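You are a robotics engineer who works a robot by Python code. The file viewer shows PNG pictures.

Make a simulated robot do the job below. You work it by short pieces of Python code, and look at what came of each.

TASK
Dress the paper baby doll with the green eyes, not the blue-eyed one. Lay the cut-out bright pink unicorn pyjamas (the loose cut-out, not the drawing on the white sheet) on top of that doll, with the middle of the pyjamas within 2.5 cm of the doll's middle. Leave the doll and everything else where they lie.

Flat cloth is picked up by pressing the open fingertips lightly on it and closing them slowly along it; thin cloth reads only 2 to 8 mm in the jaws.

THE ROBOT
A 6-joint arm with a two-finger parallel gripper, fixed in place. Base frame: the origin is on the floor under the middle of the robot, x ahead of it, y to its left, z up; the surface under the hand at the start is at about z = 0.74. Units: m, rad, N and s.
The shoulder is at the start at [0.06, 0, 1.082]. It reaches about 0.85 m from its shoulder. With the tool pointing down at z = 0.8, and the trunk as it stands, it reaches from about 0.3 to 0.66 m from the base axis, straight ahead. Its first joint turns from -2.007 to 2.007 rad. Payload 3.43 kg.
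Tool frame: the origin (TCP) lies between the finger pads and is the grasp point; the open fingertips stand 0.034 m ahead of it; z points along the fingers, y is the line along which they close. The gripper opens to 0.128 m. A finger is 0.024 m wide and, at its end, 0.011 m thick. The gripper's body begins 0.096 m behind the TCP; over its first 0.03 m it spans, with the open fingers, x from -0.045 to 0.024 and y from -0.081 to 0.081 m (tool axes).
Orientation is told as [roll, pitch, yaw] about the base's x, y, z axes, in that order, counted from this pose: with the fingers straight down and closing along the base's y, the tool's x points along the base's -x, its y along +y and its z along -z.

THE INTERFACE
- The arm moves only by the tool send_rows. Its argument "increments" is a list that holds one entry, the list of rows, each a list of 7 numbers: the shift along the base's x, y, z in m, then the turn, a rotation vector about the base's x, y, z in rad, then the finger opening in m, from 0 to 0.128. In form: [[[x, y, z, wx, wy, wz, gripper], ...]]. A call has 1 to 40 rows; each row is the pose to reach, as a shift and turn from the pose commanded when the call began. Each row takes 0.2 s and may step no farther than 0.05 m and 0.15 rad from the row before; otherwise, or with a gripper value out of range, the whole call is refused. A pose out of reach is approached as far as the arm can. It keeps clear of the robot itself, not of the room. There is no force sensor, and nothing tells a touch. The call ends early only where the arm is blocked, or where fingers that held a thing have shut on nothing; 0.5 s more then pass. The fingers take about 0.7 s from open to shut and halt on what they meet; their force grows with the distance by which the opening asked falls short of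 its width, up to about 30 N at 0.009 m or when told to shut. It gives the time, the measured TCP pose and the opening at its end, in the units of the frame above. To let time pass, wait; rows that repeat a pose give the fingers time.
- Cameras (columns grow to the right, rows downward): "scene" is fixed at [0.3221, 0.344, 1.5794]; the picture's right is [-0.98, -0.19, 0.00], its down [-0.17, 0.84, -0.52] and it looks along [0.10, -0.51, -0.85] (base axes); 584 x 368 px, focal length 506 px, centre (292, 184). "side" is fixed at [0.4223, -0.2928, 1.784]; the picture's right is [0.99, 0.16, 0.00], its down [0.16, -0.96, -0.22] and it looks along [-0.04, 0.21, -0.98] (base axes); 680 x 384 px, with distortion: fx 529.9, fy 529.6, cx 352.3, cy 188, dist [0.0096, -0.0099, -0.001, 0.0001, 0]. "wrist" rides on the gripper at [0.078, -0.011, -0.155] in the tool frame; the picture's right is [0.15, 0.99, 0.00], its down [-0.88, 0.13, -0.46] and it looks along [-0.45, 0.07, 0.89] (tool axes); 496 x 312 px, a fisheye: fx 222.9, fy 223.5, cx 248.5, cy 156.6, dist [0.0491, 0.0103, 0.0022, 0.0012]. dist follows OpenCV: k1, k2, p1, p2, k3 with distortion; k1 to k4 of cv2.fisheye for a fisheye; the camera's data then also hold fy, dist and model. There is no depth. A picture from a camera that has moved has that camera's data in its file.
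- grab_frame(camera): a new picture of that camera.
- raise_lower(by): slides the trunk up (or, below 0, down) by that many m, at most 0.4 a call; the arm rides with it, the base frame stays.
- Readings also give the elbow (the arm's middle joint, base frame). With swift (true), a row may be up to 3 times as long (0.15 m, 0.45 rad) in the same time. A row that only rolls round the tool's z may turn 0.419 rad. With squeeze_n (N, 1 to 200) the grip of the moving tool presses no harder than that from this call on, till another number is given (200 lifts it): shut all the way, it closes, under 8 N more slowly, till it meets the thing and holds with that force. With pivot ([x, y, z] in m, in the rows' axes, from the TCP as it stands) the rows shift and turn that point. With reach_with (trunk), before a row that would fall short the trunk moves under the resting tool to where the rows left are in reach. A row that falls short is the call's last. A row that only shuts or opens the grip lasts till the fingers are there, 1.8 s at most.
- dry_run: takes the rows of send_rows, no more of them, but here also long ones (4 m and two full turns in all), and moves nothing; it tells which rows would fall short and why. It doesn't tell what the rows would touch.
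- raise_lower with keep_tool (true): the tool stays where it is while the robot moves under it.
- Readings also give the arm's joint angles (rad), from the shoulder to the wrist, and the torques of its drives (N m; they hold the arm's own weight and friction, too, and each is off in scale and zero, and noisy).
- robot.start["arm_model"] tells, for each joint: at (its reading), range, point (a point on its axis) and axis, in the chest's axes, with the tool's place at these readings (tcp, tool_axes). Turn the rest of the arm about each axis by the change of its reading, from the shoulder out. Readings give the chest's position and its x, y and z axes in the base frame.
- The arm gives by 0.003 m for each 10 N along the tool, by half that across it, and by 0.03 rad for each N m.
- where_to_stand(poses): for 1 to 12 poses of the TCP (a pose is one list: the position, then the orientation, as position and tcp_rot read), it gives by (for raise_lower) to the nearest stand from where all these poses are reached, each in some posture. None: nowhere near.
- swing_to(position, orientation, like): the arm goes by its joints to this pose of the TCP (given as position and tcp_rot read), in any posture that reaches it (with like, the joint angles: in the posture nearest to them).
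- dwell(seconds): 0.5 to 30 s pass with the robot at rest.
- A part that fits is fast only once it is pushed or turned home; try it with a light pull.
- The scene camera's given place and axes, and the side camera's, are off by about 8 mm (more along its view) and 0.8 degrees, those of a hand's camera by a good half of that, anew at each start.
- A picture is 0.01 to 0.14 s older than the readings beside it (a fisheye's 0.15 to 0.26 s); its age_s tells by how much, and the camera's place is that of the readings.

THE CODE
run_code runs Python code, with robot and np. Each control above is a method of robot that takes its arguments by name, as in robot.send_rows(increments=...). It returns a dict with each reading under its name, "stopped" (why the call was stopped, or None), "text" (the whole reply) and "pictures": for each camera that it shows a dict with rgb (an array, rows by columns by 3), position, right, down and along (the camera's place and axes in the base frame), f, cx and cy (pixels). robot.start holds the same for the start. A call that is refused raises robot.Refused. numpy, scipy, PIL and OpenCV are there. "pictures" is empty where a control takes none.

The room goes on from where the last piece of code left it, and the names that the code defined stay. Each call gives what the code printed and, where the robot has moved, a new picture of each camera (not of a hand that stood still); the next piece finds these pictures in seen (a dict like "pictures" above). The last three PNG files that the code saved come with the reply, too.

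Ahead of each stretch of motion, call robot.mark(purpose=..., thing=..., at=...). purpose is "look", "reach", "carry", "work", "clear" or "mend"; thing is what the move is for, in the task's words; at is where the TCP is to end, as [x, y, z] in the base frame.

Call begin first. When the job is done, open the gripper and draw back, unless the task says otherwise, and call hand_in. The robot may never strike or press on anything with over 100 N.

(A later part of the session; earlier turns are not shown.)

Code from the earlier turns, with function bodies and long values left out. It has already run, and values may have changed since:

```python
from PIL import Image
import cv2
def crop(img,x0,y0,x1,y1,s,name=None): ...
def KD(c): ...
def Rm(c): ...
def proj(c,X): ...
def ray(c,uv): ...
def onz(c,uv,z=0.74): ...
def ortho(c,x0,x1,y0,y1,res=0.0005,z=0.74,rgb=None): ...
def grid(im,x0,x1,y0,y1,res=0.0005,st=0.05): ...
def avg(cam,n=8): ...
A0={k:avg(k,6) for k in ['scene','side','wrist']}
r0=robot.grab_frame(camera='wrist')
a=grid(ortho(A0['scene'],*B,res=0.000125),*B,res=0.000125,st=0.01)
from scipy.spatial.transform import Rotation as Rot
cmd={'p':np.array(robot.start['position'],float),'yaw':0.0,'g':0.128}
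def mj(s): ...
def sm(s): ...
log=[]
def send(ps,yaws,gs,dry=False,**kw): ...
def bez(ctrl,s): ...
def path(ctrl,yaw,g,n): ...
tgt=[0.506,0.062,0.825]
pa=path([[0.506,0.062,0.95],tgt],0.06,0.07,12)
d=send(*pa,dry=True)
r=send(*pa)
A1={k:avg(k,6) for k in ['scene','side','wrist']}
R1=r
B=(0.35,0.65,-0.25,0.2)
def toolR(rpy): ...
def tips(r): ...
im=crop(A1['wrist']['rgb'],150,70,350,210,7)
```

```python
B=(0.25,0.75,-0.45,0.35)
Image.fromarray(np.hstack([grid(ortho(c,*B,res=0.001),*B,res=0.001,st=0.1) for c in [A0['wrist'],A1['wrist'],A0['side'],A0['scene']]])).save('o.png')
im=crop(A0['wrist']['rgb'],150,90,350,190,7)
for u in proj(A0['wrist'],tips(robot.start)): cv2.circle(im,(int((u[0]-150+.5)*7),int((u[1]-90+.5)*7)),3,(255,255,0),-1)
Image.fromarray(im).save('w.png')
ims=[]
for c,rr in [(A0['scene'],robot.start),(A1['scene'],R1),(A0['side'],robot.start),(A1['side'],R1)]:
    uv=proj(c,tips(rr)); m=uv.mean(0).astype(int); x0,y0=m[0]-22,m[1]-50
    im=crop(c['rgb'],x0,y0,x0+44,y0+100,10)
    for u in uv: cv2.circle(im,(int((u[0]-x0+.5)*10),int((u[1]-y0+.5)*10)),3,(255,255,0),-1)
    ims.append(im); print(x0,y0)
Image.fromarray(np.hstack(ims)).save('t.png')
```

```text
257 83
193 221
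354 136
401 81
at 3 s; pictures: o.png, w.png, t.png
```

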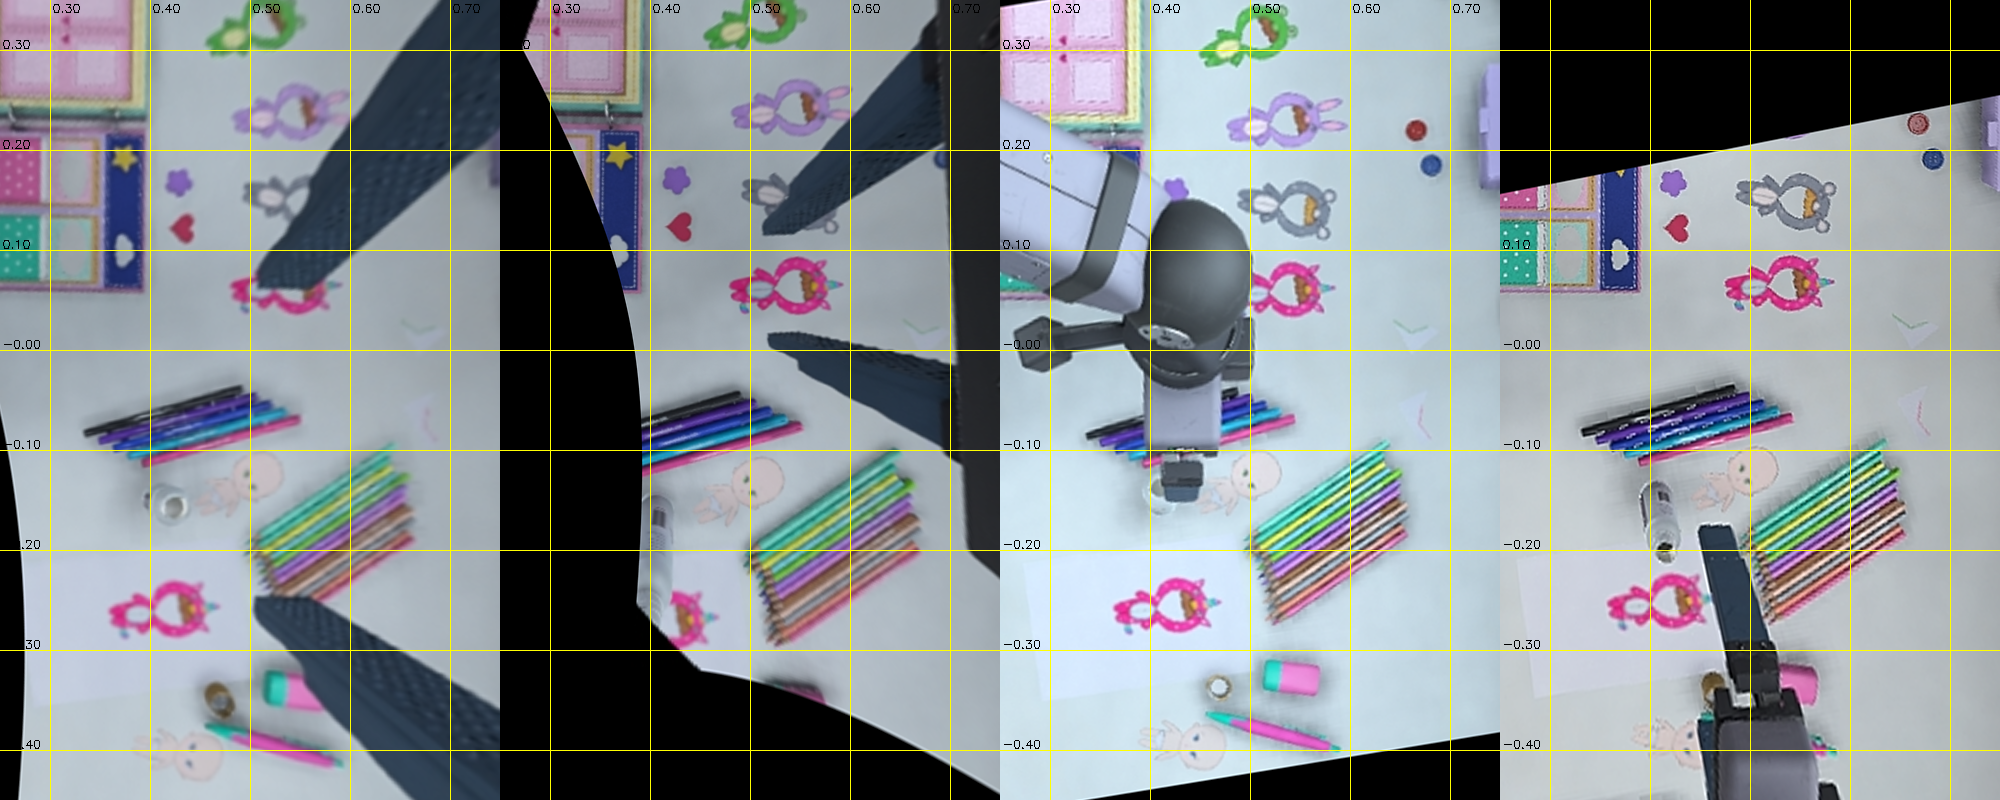

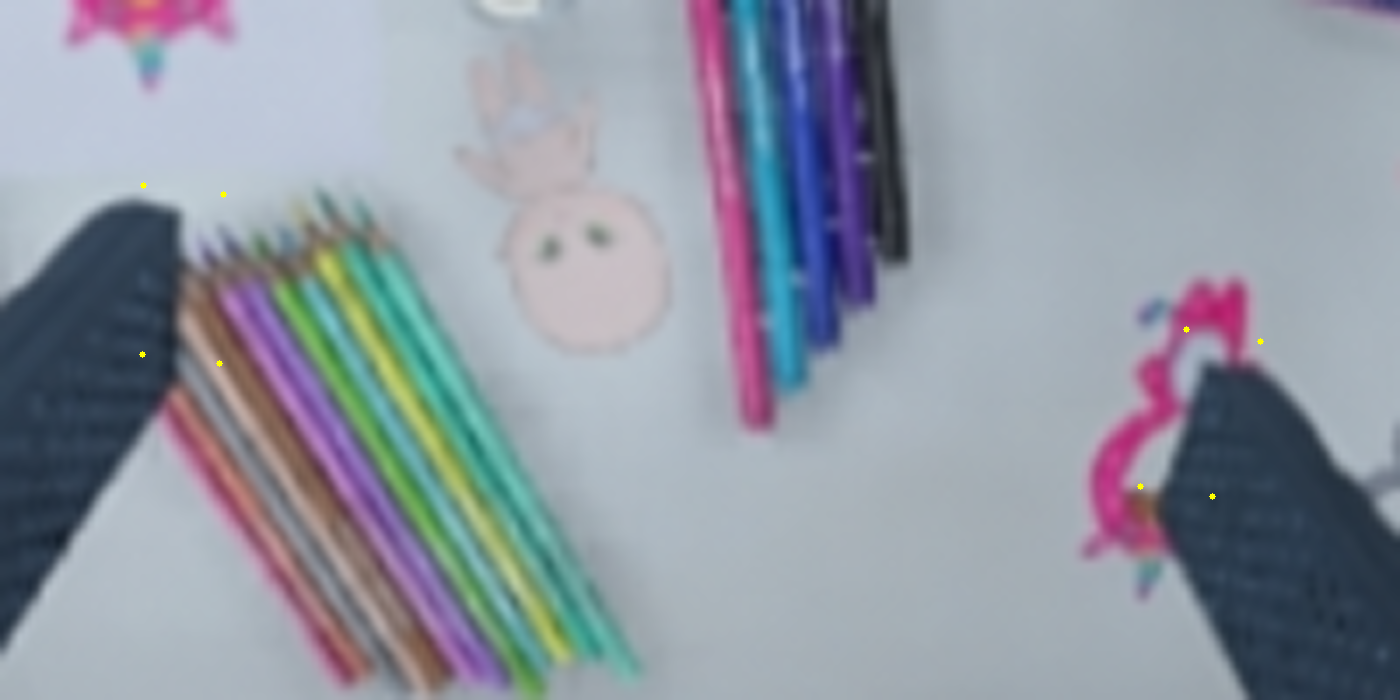

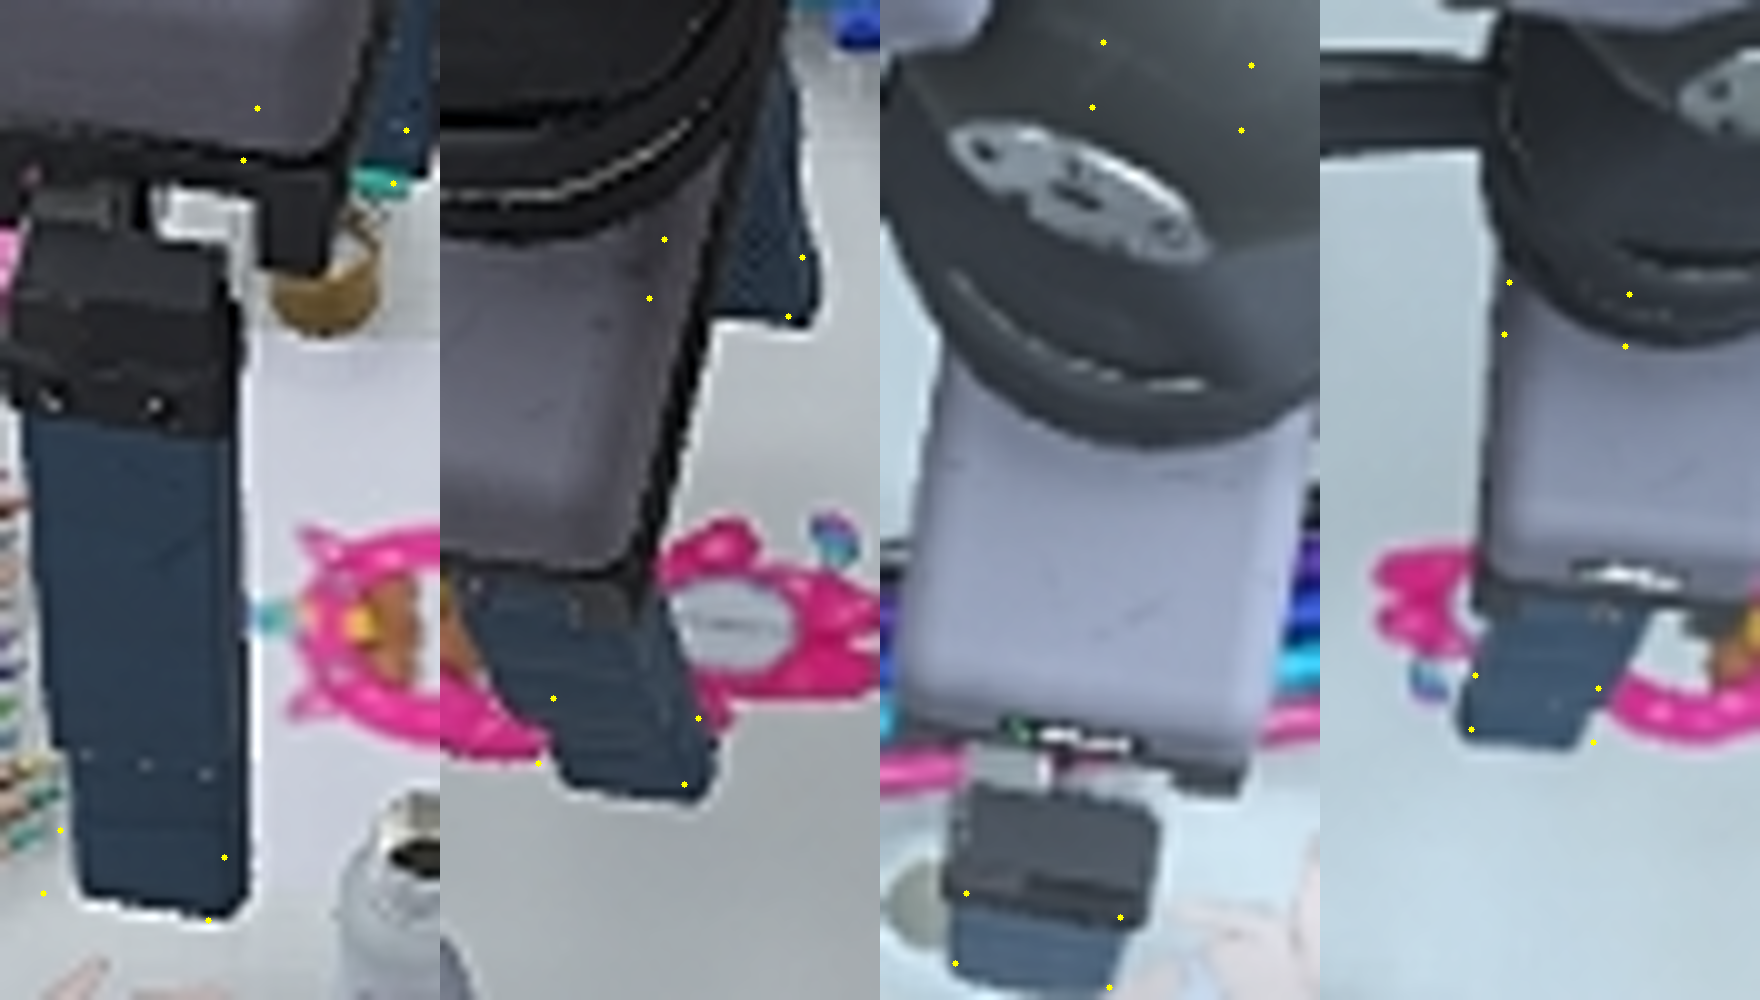

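```python
from scipy.optimize import least_squares
V={'w0':A0['wrist'],'w1':A1['wrist'],'d0':A0['side'],'d1':A1['side'],'s0':A0['scene'],'s1':A1['scene']}
F=[ # name, x,y (in first view), hx,hy, views, flat
('doll',0.497,-0.128,0.016,0.016,['d1','w0','w1','s0'],1),
('dollbody',0.466,-0.147,0.018,0.018,['d1','w0','w1','s0'],1),
('blue',0.43,-0.393,0.02,0.018,['d1','w0','s0'],1),
('drawbody',0.385,-0.262,0.025,0.025,['d1','w0','s0'],1),
('drawhead',0.428,-0.255,0.02,0.03,['d1','w0','s0'],1),
('pjfeet',0.488,0.053,0.013,0.02,['w1','w0','s0','d1'],1),
('pjhead',0.555,0.065,0.03,0.03,['w1','s0','d0'],1),
('pjlow',0.55,0.045,0.03,0.012,['w1','w0','s0'],1),
('graybody',0.505,0.158,0.018,0.014,['w1','w0','s0','d0'],1),
('purple',0.52,0.235,0.04,0.03,['w1','w0','d0'],1),
('green',0.50,0.32,0.045,0.03,['w1','w0','d0'],1),
('scrap',0.672,0.024,0.022,0.014,['w1','w0','d0','s0'],1),
('scrap2',0.672,-0.07,0.018,0.025,['d0','w0','s0'],1),
('heart',0.43,0.123,0.018,0.018,['w1','w0','d1','s0'],0),
('flower',0.426,0.17,0.018,0.018,['w1','w0','s0'],0),
('star',0.368,0.194,0.012,0.016,['w1','w0','d1'],0),
]
def prep(im):
    f=cv2.GaussianBlur(im.astype(np.float32),(0,0),3); return f
res=0.00025
obs=[]
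for i,(n,x,y,hx,hy,vs,fl) in enumerate(F):
    T=prep(ortho(V[vs[0]],x-hx,x+hx,y-hy,y+hy,res))
    obs.append((i,vs[0],proj(V[vs[0]],[x,y,0.74])[0]))
    for v in vs[1:]:
        m=0.018
        I=prep(ortho(V[v],x-hx-m,x+hx+m,y-hy-m,y+hy+m,res))
        M=cv2.matchTemplate(I,T,cv2.TM_CCOEFF_NORMED); _,mx,_,l=cv2.minMaxLoc(M)
        dx=l[0]*res-m; dy=m-l[1]*res
        print(n,v,round(mx,2),round(dx*1e3,1),round(dy*1e3,1))
        if mx>0.7: obs.append((i,v,proj(V[v],[x+dx,y+dy,0.74])[0]))
def corr(c,q):
    c=dict(c); R=Rm(c); R2=Rot.from_rotvec(q[3:]).as_matrix()@R
    c['position']=c['position']+q[:3]@R; c['right'],c['down'],c['along']=R2; return c
def px(u,v,x0,y0,s): return np.array([u/s-.5+x0,v/s-.5+y0])
def tp(r,x,s,t): return r['position']+toolR(r['tcp_rot'])@np.array([x,s*(r['gripper_width']/2+t),0.034])
tipobs=[('w0',robot.start,.012,-1,px(181,212,150,90,7)),('w0',robot.start,.012,1,px(1207,362,150,90,7)),
('w1',R1,.012,-1,px(409,380,150,70,7)),('w1',R1,.012,1,px(997,466,150,70,7)),('w1',R1,-.012,1,px(953,625,150,70,7)),('w0',robot.start,-.012,1,px(1160,515,150,90,7))]
fixobs=[('s0',tp(robot.start,0,1,.011),px(158,905,257,83,10)),('s1',tp(R1,0,1,.011),px(632-440,793,193,221,10)),('d1',tp(R1,0,-1,.011),px(1520-1320,745,401,81,10))]
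def unpack(p): return {'w':p[:6],'d':p[6:12],'s':p[12:18]},p[18],p[19],p[20:].reshape(-1,3)
def resid(p):
    q,z,t,X=unpack(p); C={k:corr(c,q[k[0]]) for k,c in V.items()}
    r=[]
    for i,v,uv in obs: r+=list((proj(C[v],[X[i,0],X[i,1],z+X[i,2]])[0]-uv)/0.3)
    for i,f in enumerate(F): r.append((X[i,2]-0.001)/0.0005 if f[6] else (X[i,2]-0.004)/0.005)
    for v,rr,x,s,uv in tipobs: r+=list((proj(C[v],tp(rr,x,s,t))[0]-uv)/1.0)
    for v,Xp,uv in fixobs: r+=list((proj(C[v],Xp)[0]-uv)/1.0)
    for k,sc in [('w',.6),('d',1),('s',1)]: r+=list(q[k]/(sc*np.array([.005,.005,.01,.009,.009,.009])))
    r+=[(z-.74)/.01,t/0.003]
    return np.array(r)
p0=np.r_[np.zeros(18),0.74,0,np.array([[f[1],f[2],0.001] for f in F]).ravel()]
sol=least_squares(resid,p0,loss='soft_l1',x_scale=0.001)
Q,zt,tt,X=unpack(sol.x); cov=np.linalg.inv(sol.jac.T@sol.jac); sd=np.sqrt(np.diag(cov))
np.set_printoptions(precision=4,suppress=True)
print(Q,zt,sd[18],tt,np.sqrt(np.mean(sol.fun**2)))
for f,x in zip(F,X): print(f[0],x)
print(sol.fun.round(1))
B=(0.46,0.60,0.02,0.12)
Image.fromarray(grid(ortho(corr(V['w1'],Q['w']),*B,res=0.000125,z=zt+.001),*B,res=0.000125,st=0.01)).save('pj.png')
B=(0.38,0.58,-0.22,-0.06)
Image.fromarray(np.hstack([grid(ortho(corr(V[k],Q[k[0]]),*B,res=0.00025,z=zt+.001),*B,res=0.00025,st=0.02) for k in ['w0','d1']])).save('doll.png')
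```

```text
doll w0 0.95 1.3 -1.3
doll w1 0.97 1.0 -7.0
doll s0 0.98 -3.5 4.5
dollbody w0 0.82 0.5 -0.8
dollbody w1 0.9 -0.2 -8.0
dollbody s0 0.89 -4.0 4.5
blue w0 0.94 -4.2 -9.0
blue s0 0.97 -6.2 3.0
drawbody w0 0.98 -3.7 -3.5
drawbody s0 0.99 -5.7 4.2
drawhead w0 0.98 -2.5 -4.0
drawhead s0 1.0 -5.2 4.0
pjfeet w0 0.97 0.8 -0.3
pjfeet s0 0.96 -5.0 2.2
pjfeet d1 0.94 -3.5 -4.5
pjhead s0 0.95 -7.2 2.5
pjhead d0 0.94 -6.0 -3.8
pjlow w0 0.96 -0.7 0.2
pjlow s0 0.97 -7.2 3.2
graybody w0 0.97 0.8 -2.8
graybody s0 0.97 -5.7 -1.3
graybody d0 0.97 -4.5 -9.3
purple w0 0.95 0.0 -4.5
purple d0 0.95 -7.0 -12.8
green w0 0.98 0.8 -6.3
green d0 0.96 -6.5 -17.0
scrap w0 0.93 -3.2 -0.0
scrap d0 0.87 -10.5 0.2
scrap s0 0.76 -11.0 5.0
scrap2 w0 0.9 5.5 -2.3
scrap2 s0 0.9 -1.2 3.7
heart w0 0.98 2.3 -1.5
heart d1 0.87 -0.7 -9.8
heart s0 0.97 -3.0 -1.3
flower w0 0.96 2.5 -2.8
flower s0 0.94 -3.2 -3.0
star w0 0.97 5.8 -3.0
star d1 0.96 2.8 -15.0
{'w': array([-0.0026, -0.0051,  0.0089,  0.0082, -0.0141,  0.006 ]), 'd': array([ 0.0014,  0.0067, -0.0073, -0.0101,  0.0004, -0.0044]), 's': array([-0.0024,  0.0008,  0.005 , -0.0032,  0.0021,  0.0026])} 0.7395331388659966 0.002353926410020681 0.0014621192373724127 0.5487361159184533
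doll [ 0.4978 -0.1251  0.0009]
dollbody [ 0.4669 -0.1439  0.0011]
blue [ 0.4293 -0.3909  0.001 ]
drawbody [ 0.3846 -0.2592  0.001 ]
drawhead [ 0.4278 -0.2524  0.001 ]
pjfeet [0.4867 0.0533 0.001 ]
pjhead [0.5511 0.0657 0.001 ]
pjlow [0.5463 0.0464 0.001 ]
graybody [0.5024 0.1545 0.001 ]
purple [0.516  0.2293 0.0011]
green [0.4962 0.3118 0.0011]
scrap [0.6641 0.0276 0.001 ]
scrap2 [ 0.6741 -0.0673  0.0009]
heart [0.4305 0.1195 0.0017]
flower [0.4262 0.1645 0.002 ]
star [0.372  0.183  0.0079]
[-0.   0.3  0.6  0.5 -0.  -0.1  0.2 -0.2  0.6  0.1 -0.1  0.4  0.2 -1.5
 -0.5 -0.1  0.1 -0.2 -0.7  0.   0.1  0.3  0.1 -0.2 -0.1 -0.1 -0.1 -0.
 -0.1 -0.1  0.   0.2  0.2 -0.1 -0.1 -0.3  0.6 -0.1  0.1  0.   0.9  0.3
  0.2  0.2  0.1  0.  -0.2  0.4  0.1 -0.   0.  -0.1 -0.1 -0.2 -0.2  0.5
  0.2 -0.4  0.   0.3 -0.5  0.3 -0.2 -0.3  0.1 -0.2  0.5 -0.2 -0.7  0.1
  0.  -0.4 -0.2 -0.9  0.   0.3  0.7 -0.2 -0.2  0.6 -0.2 -0.1 -0.2  0.1
  0.1  0.8  0.2  0.  -0.3  0.1 -0.1  0.  -0.1 -0.9  0.2 -0.  -0.1  0.2
  0.2 -0.2  0.1 -0.1 -0.4  0.2  0.5  0.  -0.4 -0.1 -0.1  0.1 -0.1 -0.1
 -0.1  0.   0.  -0.   0.1  0.2  0.2 -0.1 -0.2 -0.5 -0.4  0.8  1.2 -0.9
  1.4 -0.8 -1.2 -0.1 -1.3  0.  -1.2  1.1  0.7  0.3 -0.6  1.1 -0.4 -0.3
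  0.   1.  -0.9 -1.7  1.5  1.5 -2.6  1.1  0.3  1.3 -0.7 -1.1  0.  -0.5
 -0.5  0.2  0.5 -0.4  0.2  0.3 -0.   0.5]
at 3 s; pictures: pj.png, doll.png
```

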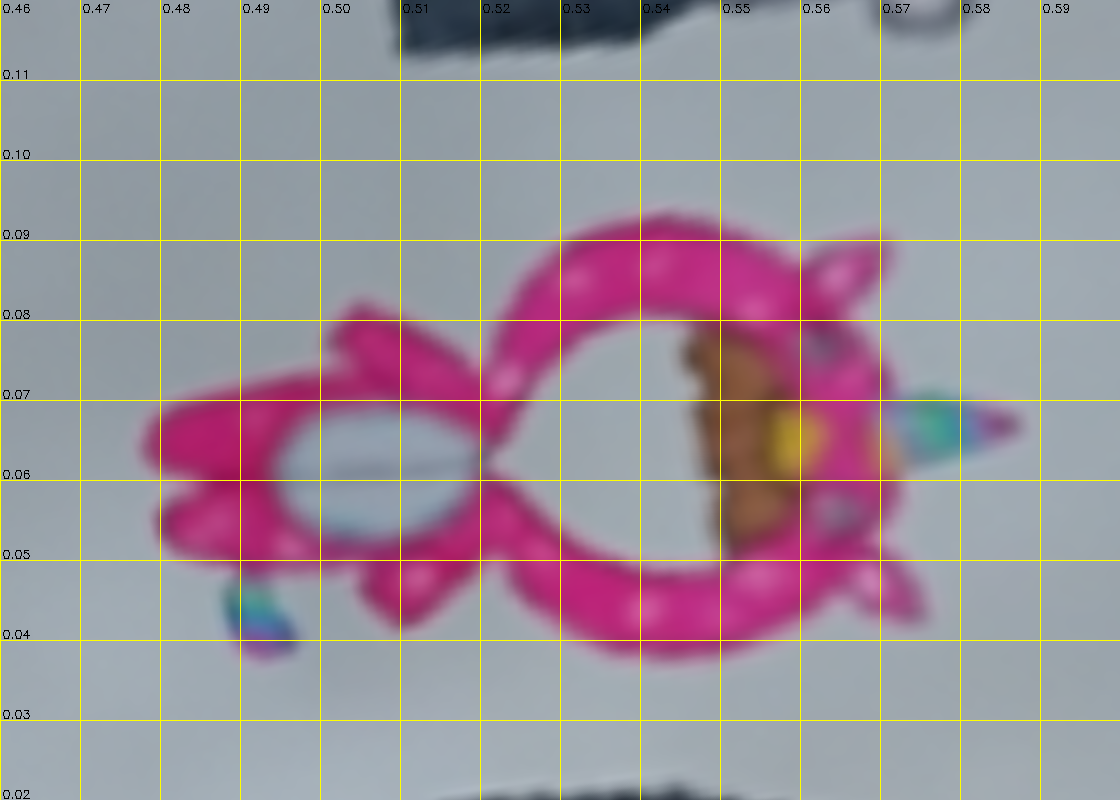

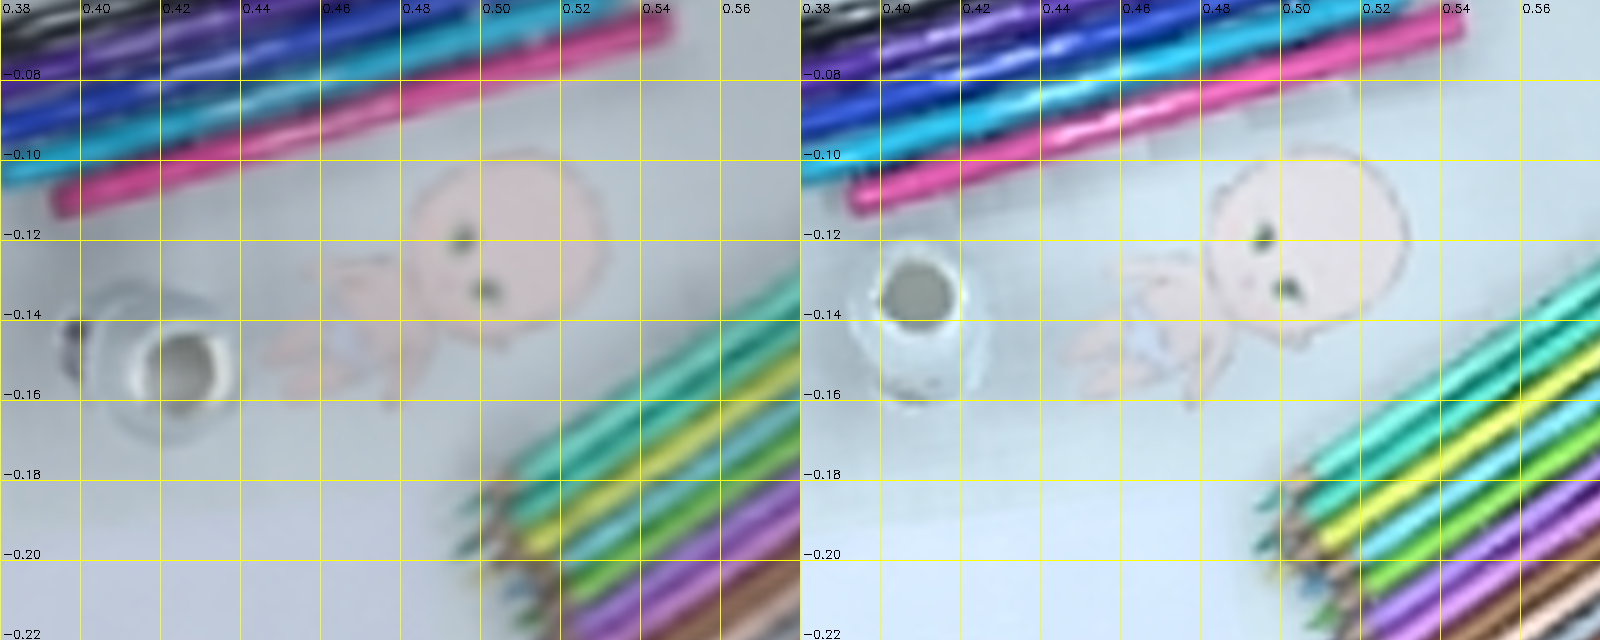

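```python
robot.mark(purpose='reach',thing='pink unicorn pyjamas cut-out',at=[0.511,0.0615,0.774])
tgt=np.array([0.5105,0.062,0.7735])
r=send(*path([tgt+[0,0,0.015],tgt],0.072,0.066,8))
R2=r
crop(robot.grab_frame(camera='wrist')['pictures']['wrist']['rgb'],150,90,350,230,7,'w.png');
```

```text
time_s: 4.8
position: [0.51, 0.0622, 0.7736]
tcp_rot: [-0.002, 0.001, 0.073]
gripper_width: 0.0649
joint angles: [-0.138, 0.86, 0.0, 1.651, -0.002, 0.632, 0.066]
joint torques: [0.05, -18.56, -0.14, -5.43, 0.28, -0.17, -0.05]
elbow: [0.3051, 0.0337, 1.2499]
joints allow a turn about the tool's z of: [2.967, -2.967]
trunk travel left (down, up): [-0.762, 0.228]
chest position: [-0.0, -0.0003, 1.0818]
chest axes: [[1.0, 0.0, 0.0004], [0.0, 1.0, 0.0001], [-0.0004, -0.0001, 1.0]]
at 5 s; pictures: scene, wrist, side, w.png
```

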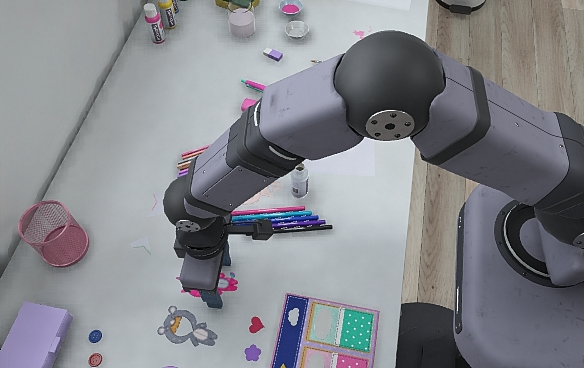

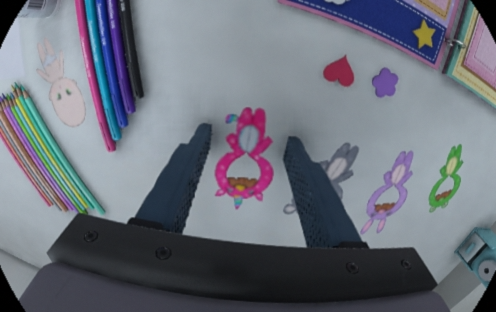

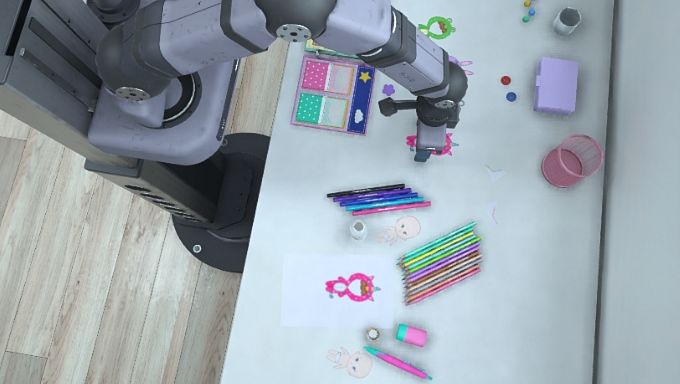

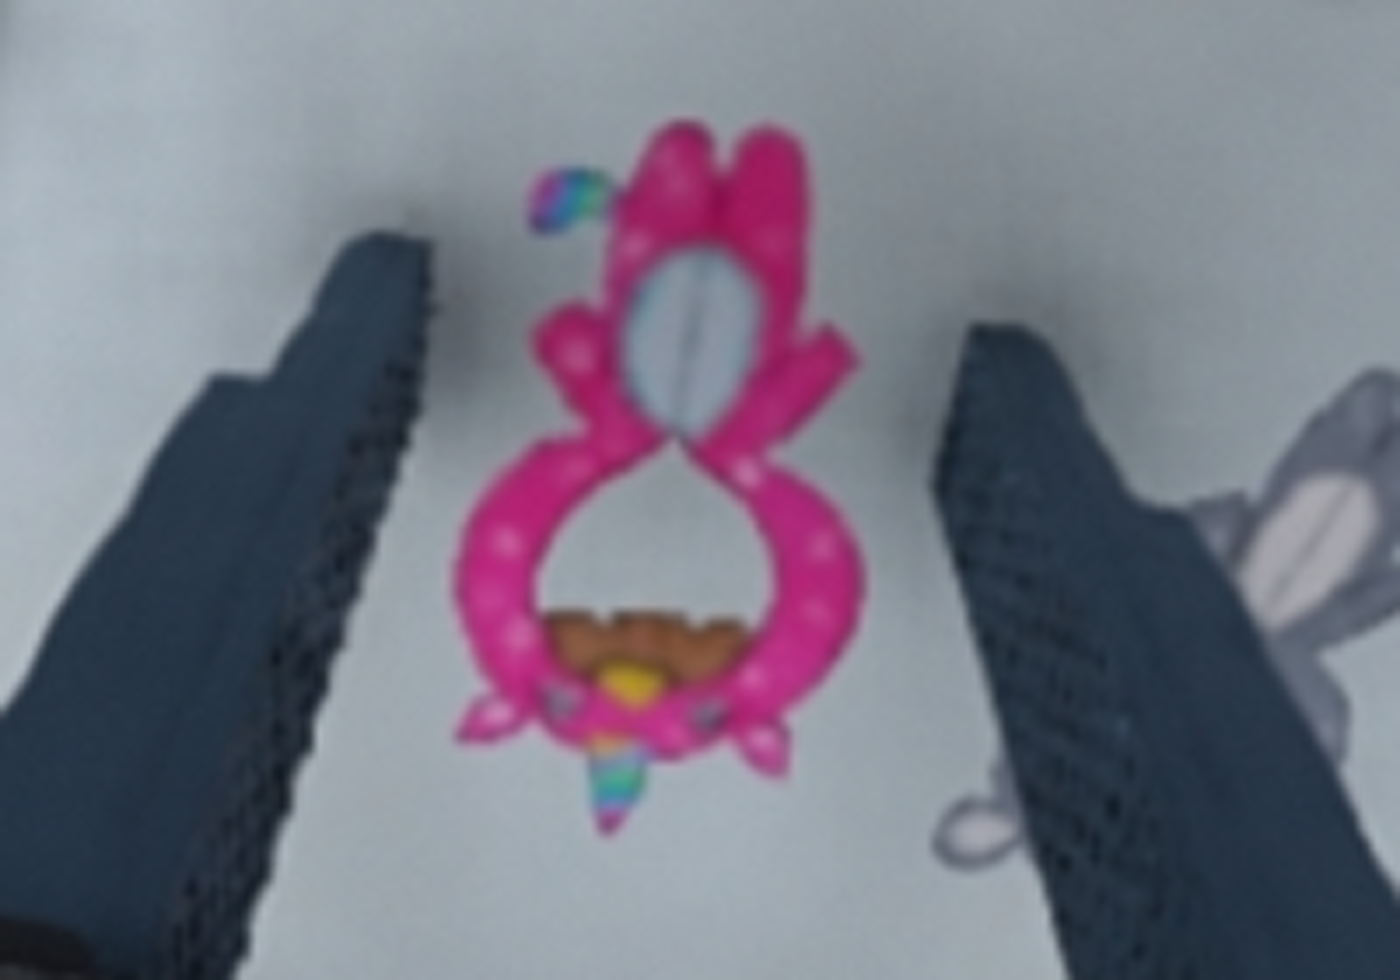

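```python
A2={'wrist':avg('wrist',6)}
tgt=cmd['p']+[0,0,-0.0015]
r=send(*path([tgt],cmd['yaw'],cmd['g'],2))
R3=r
A3={'wrist':avg('wrist',6)}
# how far did the camera really sink?
def dz_between(a,b):
    ca=corr(a,Q['w']); out=[]
    Bs=[(0.47,0.595,0.03,0.095),(0.41,0.45,0.10,0.185),(0.47,0.6,0.2,0.26),(0.46,0.55,-0.15,-0.05)]
    T=[ortho(ca,*B,res=0.0005).astype(np.float32) for B in Bs]
    def f(p):
        c=dict(ca); c['position']=ca['position']+p*1e-3
        rs=[]
        for B,t in zip(Bs,T):
            i=ortho(c,*B,res=0.0005,rgb=b['rgb'].astype(np.float32)); rs.append((i*t.mean()/i.mean()-t).ravel())
        return np.concatenate(rs)
    p=np.zeros(3)
    for it in range(6):
        r0=f(p); J=np.array([(f(p+e*.3)-f(p-e*.3))/.6 for e in np.eye(3)]).T; p=p-np.linalg.lstsq(J,r0,rcond=None)[0]
    return p
print(dz_between(A2['wrist'],A3['wrist']))
```

```text
time_s: 5.3
position: [0.51, 0.0621, 0.7735]
tcp_rot: [0.0, 0.001, 0.075]
gripper_width: 0.0649
joint angles: [-0.138, 0.86, 0.0, 1.649, 0.0, 0.63, 0.063]
joint torques: [-0.09, -17.06, -0.13, -5.12, 0.07, -0.12, -0.01]
elbow: [0.3051, 0.0337, 1.2499]
joints allow a turn about the tool's z of: [2.967, -2.967]
trunk travel left (down, up): [-0.762, 0.228]
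chest position: [-0.0001, -0.0003, 1.0818]
chest axes: [[1.0, 0.0, 0.0005], [0.0, 1.0, 0.0001], [-0.0005, -0.0001, 1.0]]
[-0.2305  0.1223 -1.0679]
at 5 s; pictures: scene, wrist, side
```

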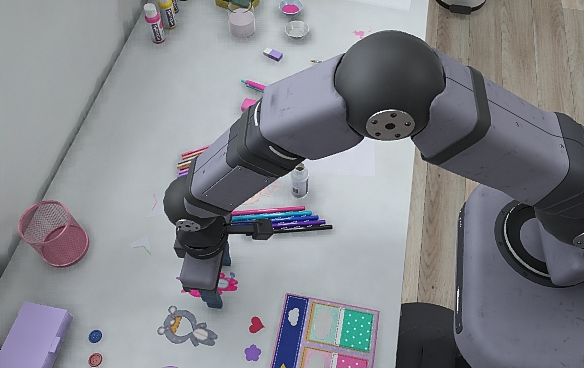

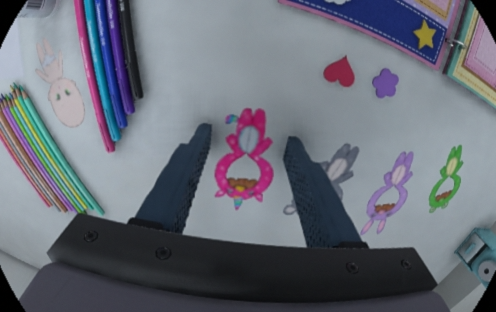

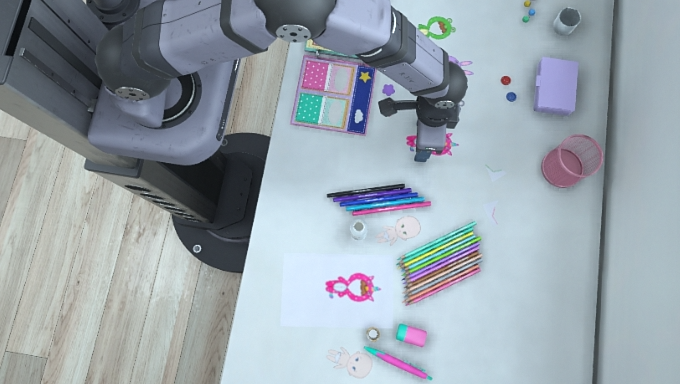

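```python
robot.mark(purpose='reach',thing='pink unicorn pyjamas cut-out',at=[0.5105,0.062,0.7735])
p=cmd['p']+[0,0,-0.0005]
gs=[0.061,0.056,0.051,0.046,0.042,0.038,0.034,0.030]
r=send([p]*len(gs),[cmd['yaw']]*len(gs),gs,squeeze_n=12)
R4=r
A4={'wrist':avg('wrist',4)}
print(dz_between(A3['wrist'],A4['wrist']))
crop(A4['wrist']['rgb'],150,90,350,230,7,'w.png');
```

```text
time_s: 8.1
position: [0.5105, 0.0619, 0.7735]
tcp_rot: [0.0, 0.001, 0.075]
gripper_width: 0.0279
joint angles: [-0.136, 0.862, 0.0, 1.648, 0.0, 0.634, 0.061]
joint torques: [-0.49, -15.23, 0.06, -3.81, 0.03, -0.18, 0.0]
elbow: [0.3079, 0.0337, 1.2479]
joints allow a turn about the tool's z of: [2.967, -2.967]
trunk travel left (down, up): [-0.762, 0.228]
chest position: [0.0001, -0.0005, 1.0821]
chest axes: [[1.0, 0.0, 0.0006], [0.0, 1.0, 0.0001], [-0.0006, -0.0001, 1.0]]
[-0.645  -0.6531 -0.1568]
at 8 s; pictures: scene, wrist, side, w.png
```

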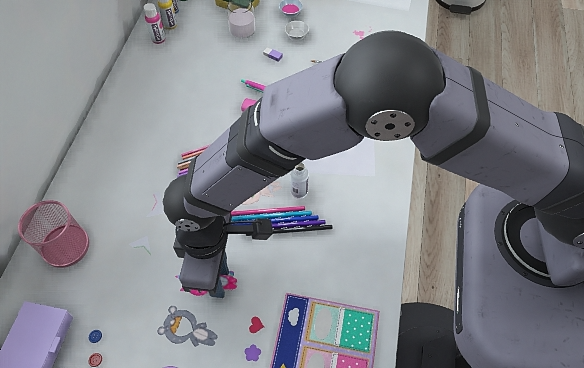

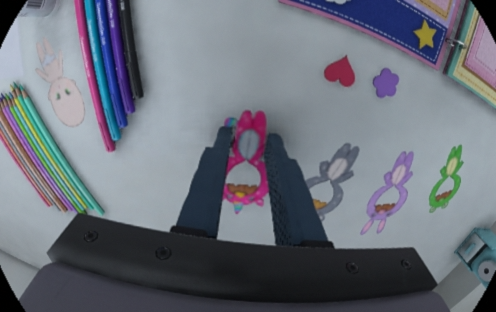

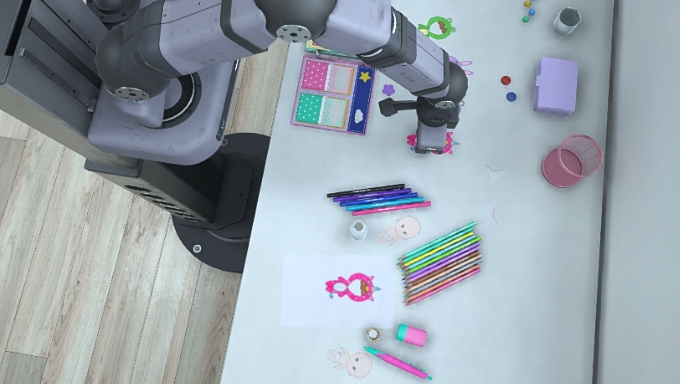

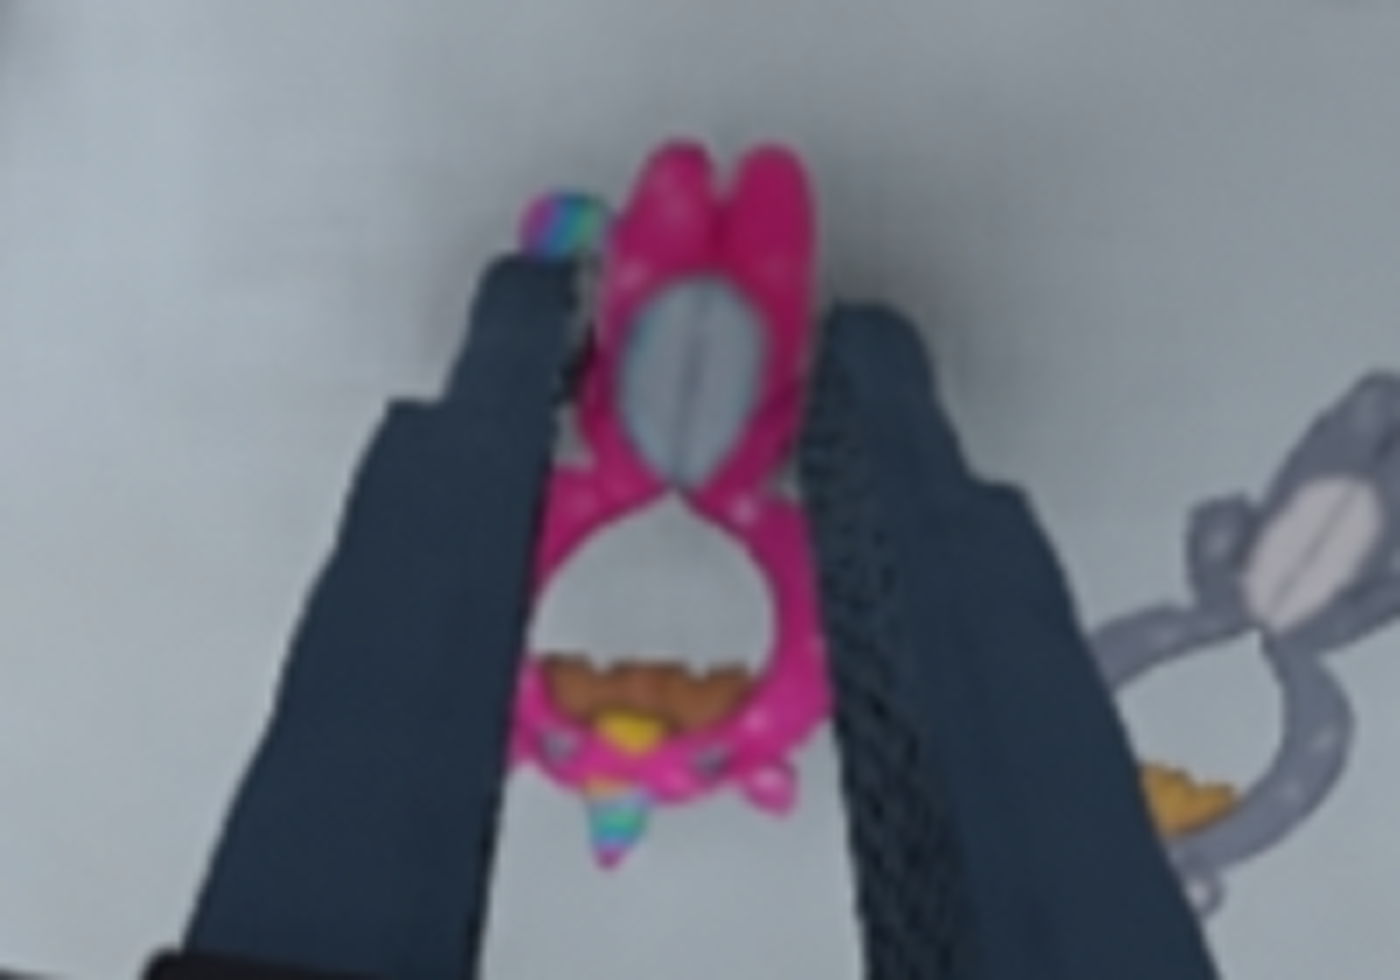

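```python
A4.update({k:avg(k,6) for k in ['scene','side']})
a=crop(A4['scene']['rgb'],170,250,250,310,10); b=crop(A4['side']['rgb'],395,115,475,175,10)
a0=crop(A0['scene']['rgb'],170,250,250,310,10); b0=crop(A1['side']['rgb'],395,115,475,175,10)
Image.fromarray(np.vstack([np.hstack([a,b]),np.hstack([a0,b0])])).save('s.png')
w=np.clip(A4['wrist']['rgb'].astype(float)*1.6,0,255).astype(np.uint8)
crop(w,210,100,290,175,14,'w.png');
```

```text
at 8 s; pictures: s.png, w.png
```

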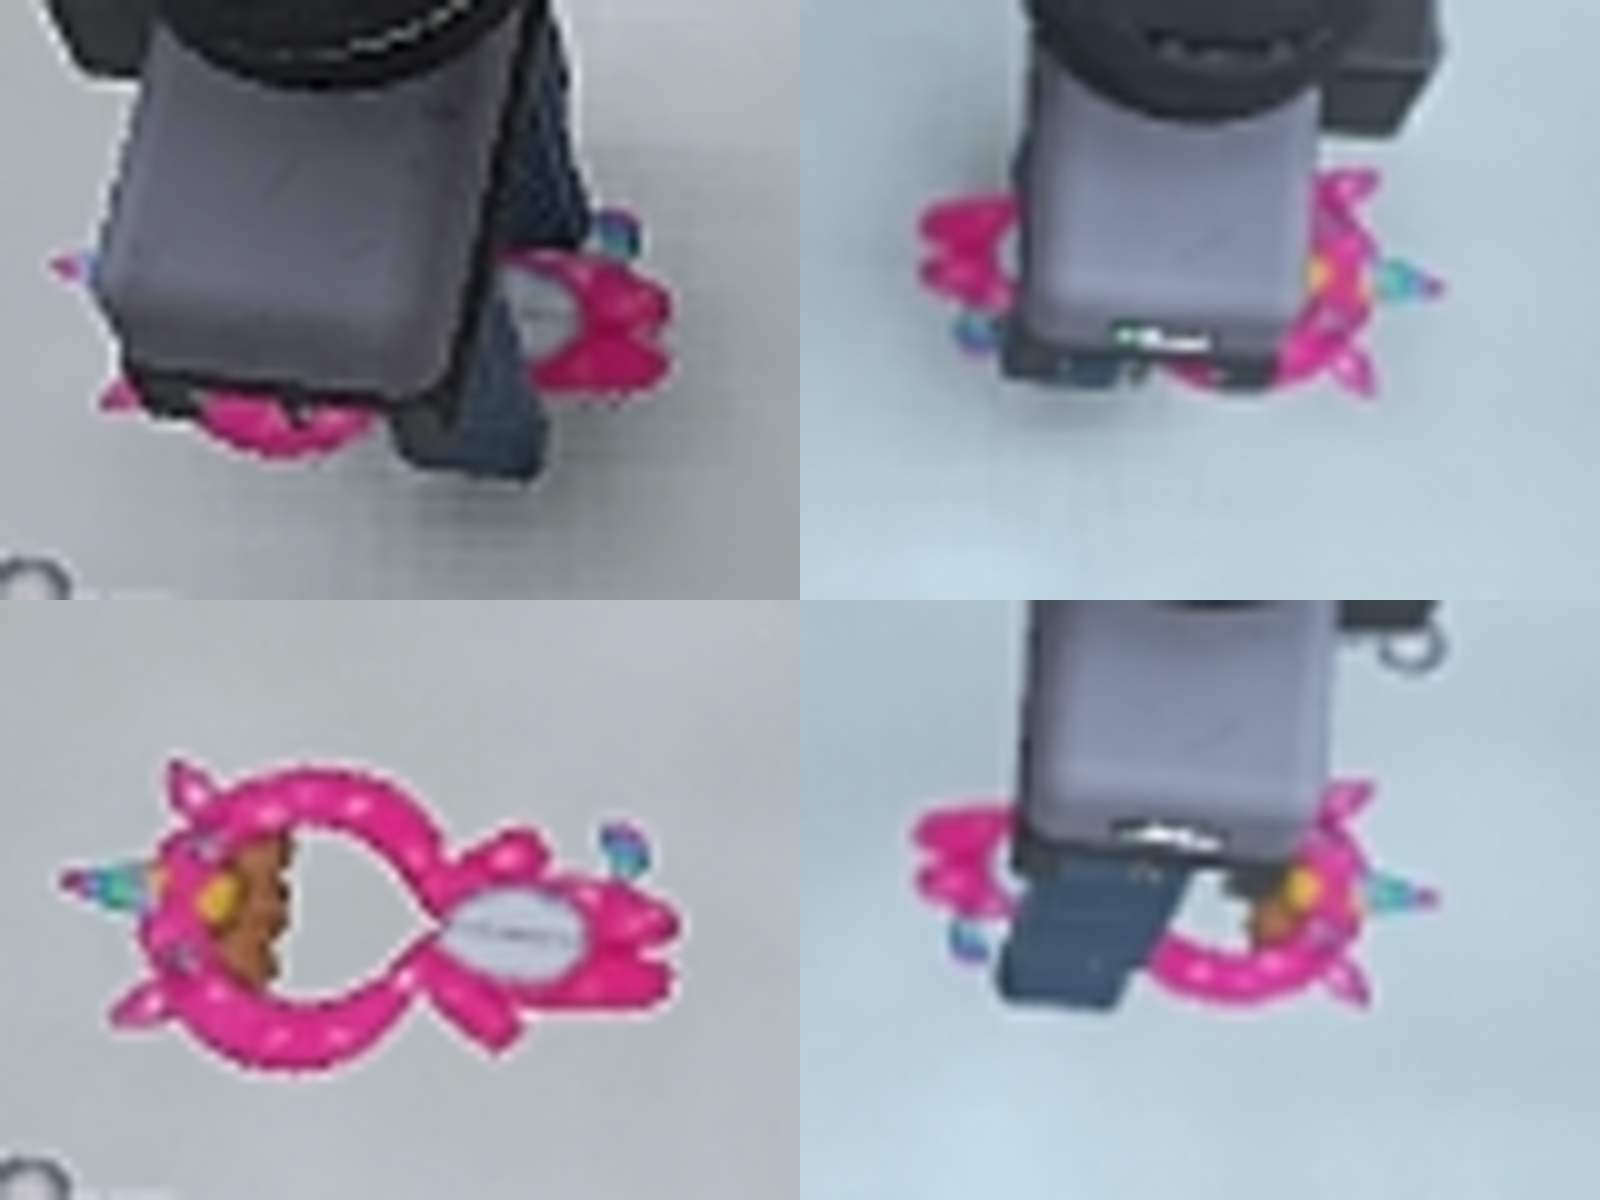

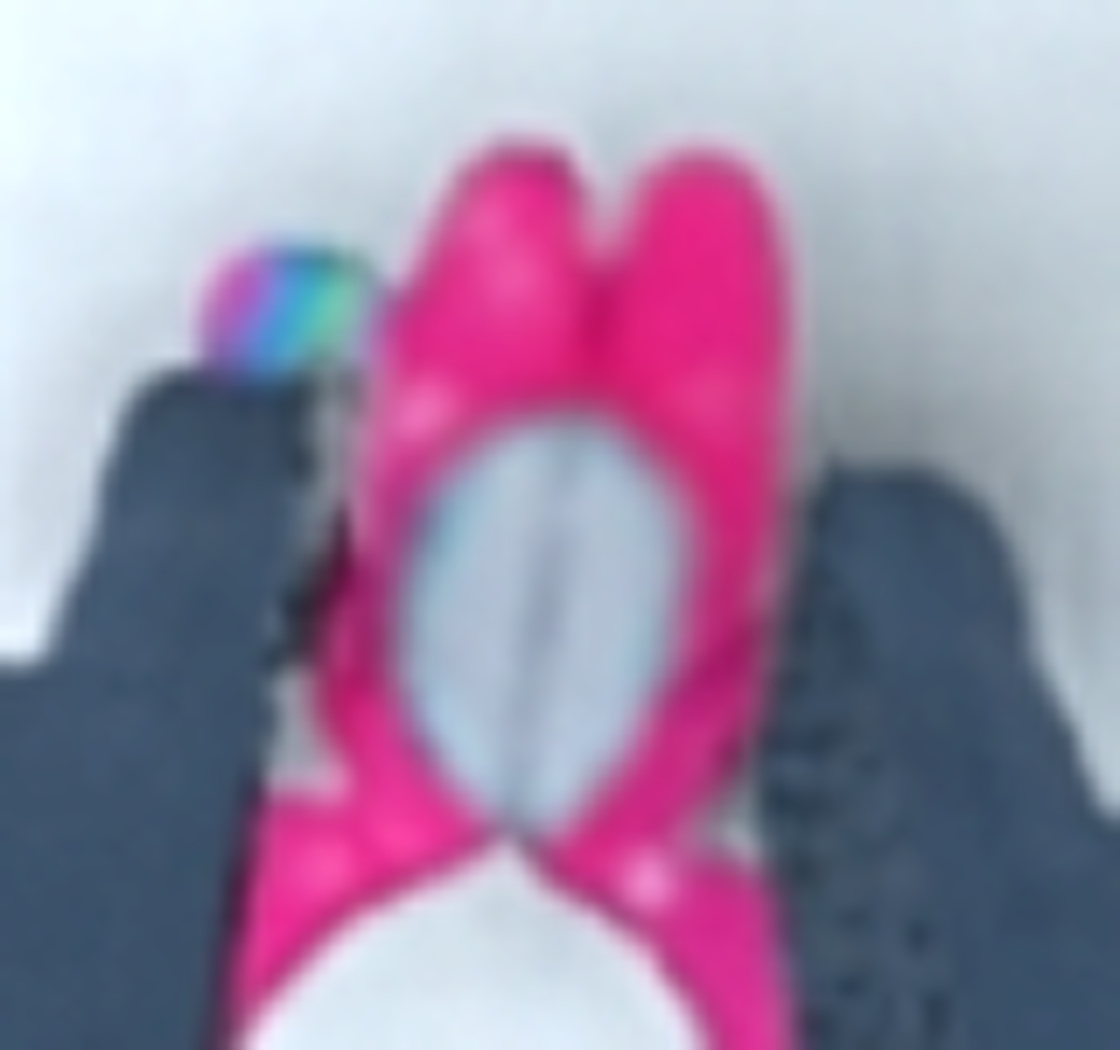

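```python
p=cmd['p']+[0,0,0.0005]
gs=[0.026,0.022,0.018]
r=send([p]*len(gs),[cmd['yaw']]*len(gs),gs)
R5=r
A5={'wrist':avg('wrist',4)}
w=np.clip(A5['wrist']['rgb'].astype(float)*1.4,0,255).astype(np.uint8)
crop(w,190,95,310,225,8,'w.png');
```

```text
time_s: 9.3
position: [0.5104, 0.0619, 0.7735]
tcp_rot: [0.0, 0.001, 0.075]
gripper_width: 0.0164
joint angles: [-0.136, 0.862, 0.0, 1.648, 0.0, 0.632, 0.061]
joint torques: [-0.47, -16.38, -0.03, -4.1, 0.06, 0.0, 0.0]
elbow: [0.3068, 0.033, 1.2492]
joints allow a turn about the tool's z of: [2.967, -2.967]
trunk travel left (down, up): [-0.762, 0.228]
chest position: [0.0002, -0.0005, 1.0821]
chest axes: [[1.0, 0.0, 0.0005], [0.0, 1.0, 0.0001], [-0.0005, -0.0001, 1.0]]
at 9 s; pictures: scene, wrist, side, w.png
```

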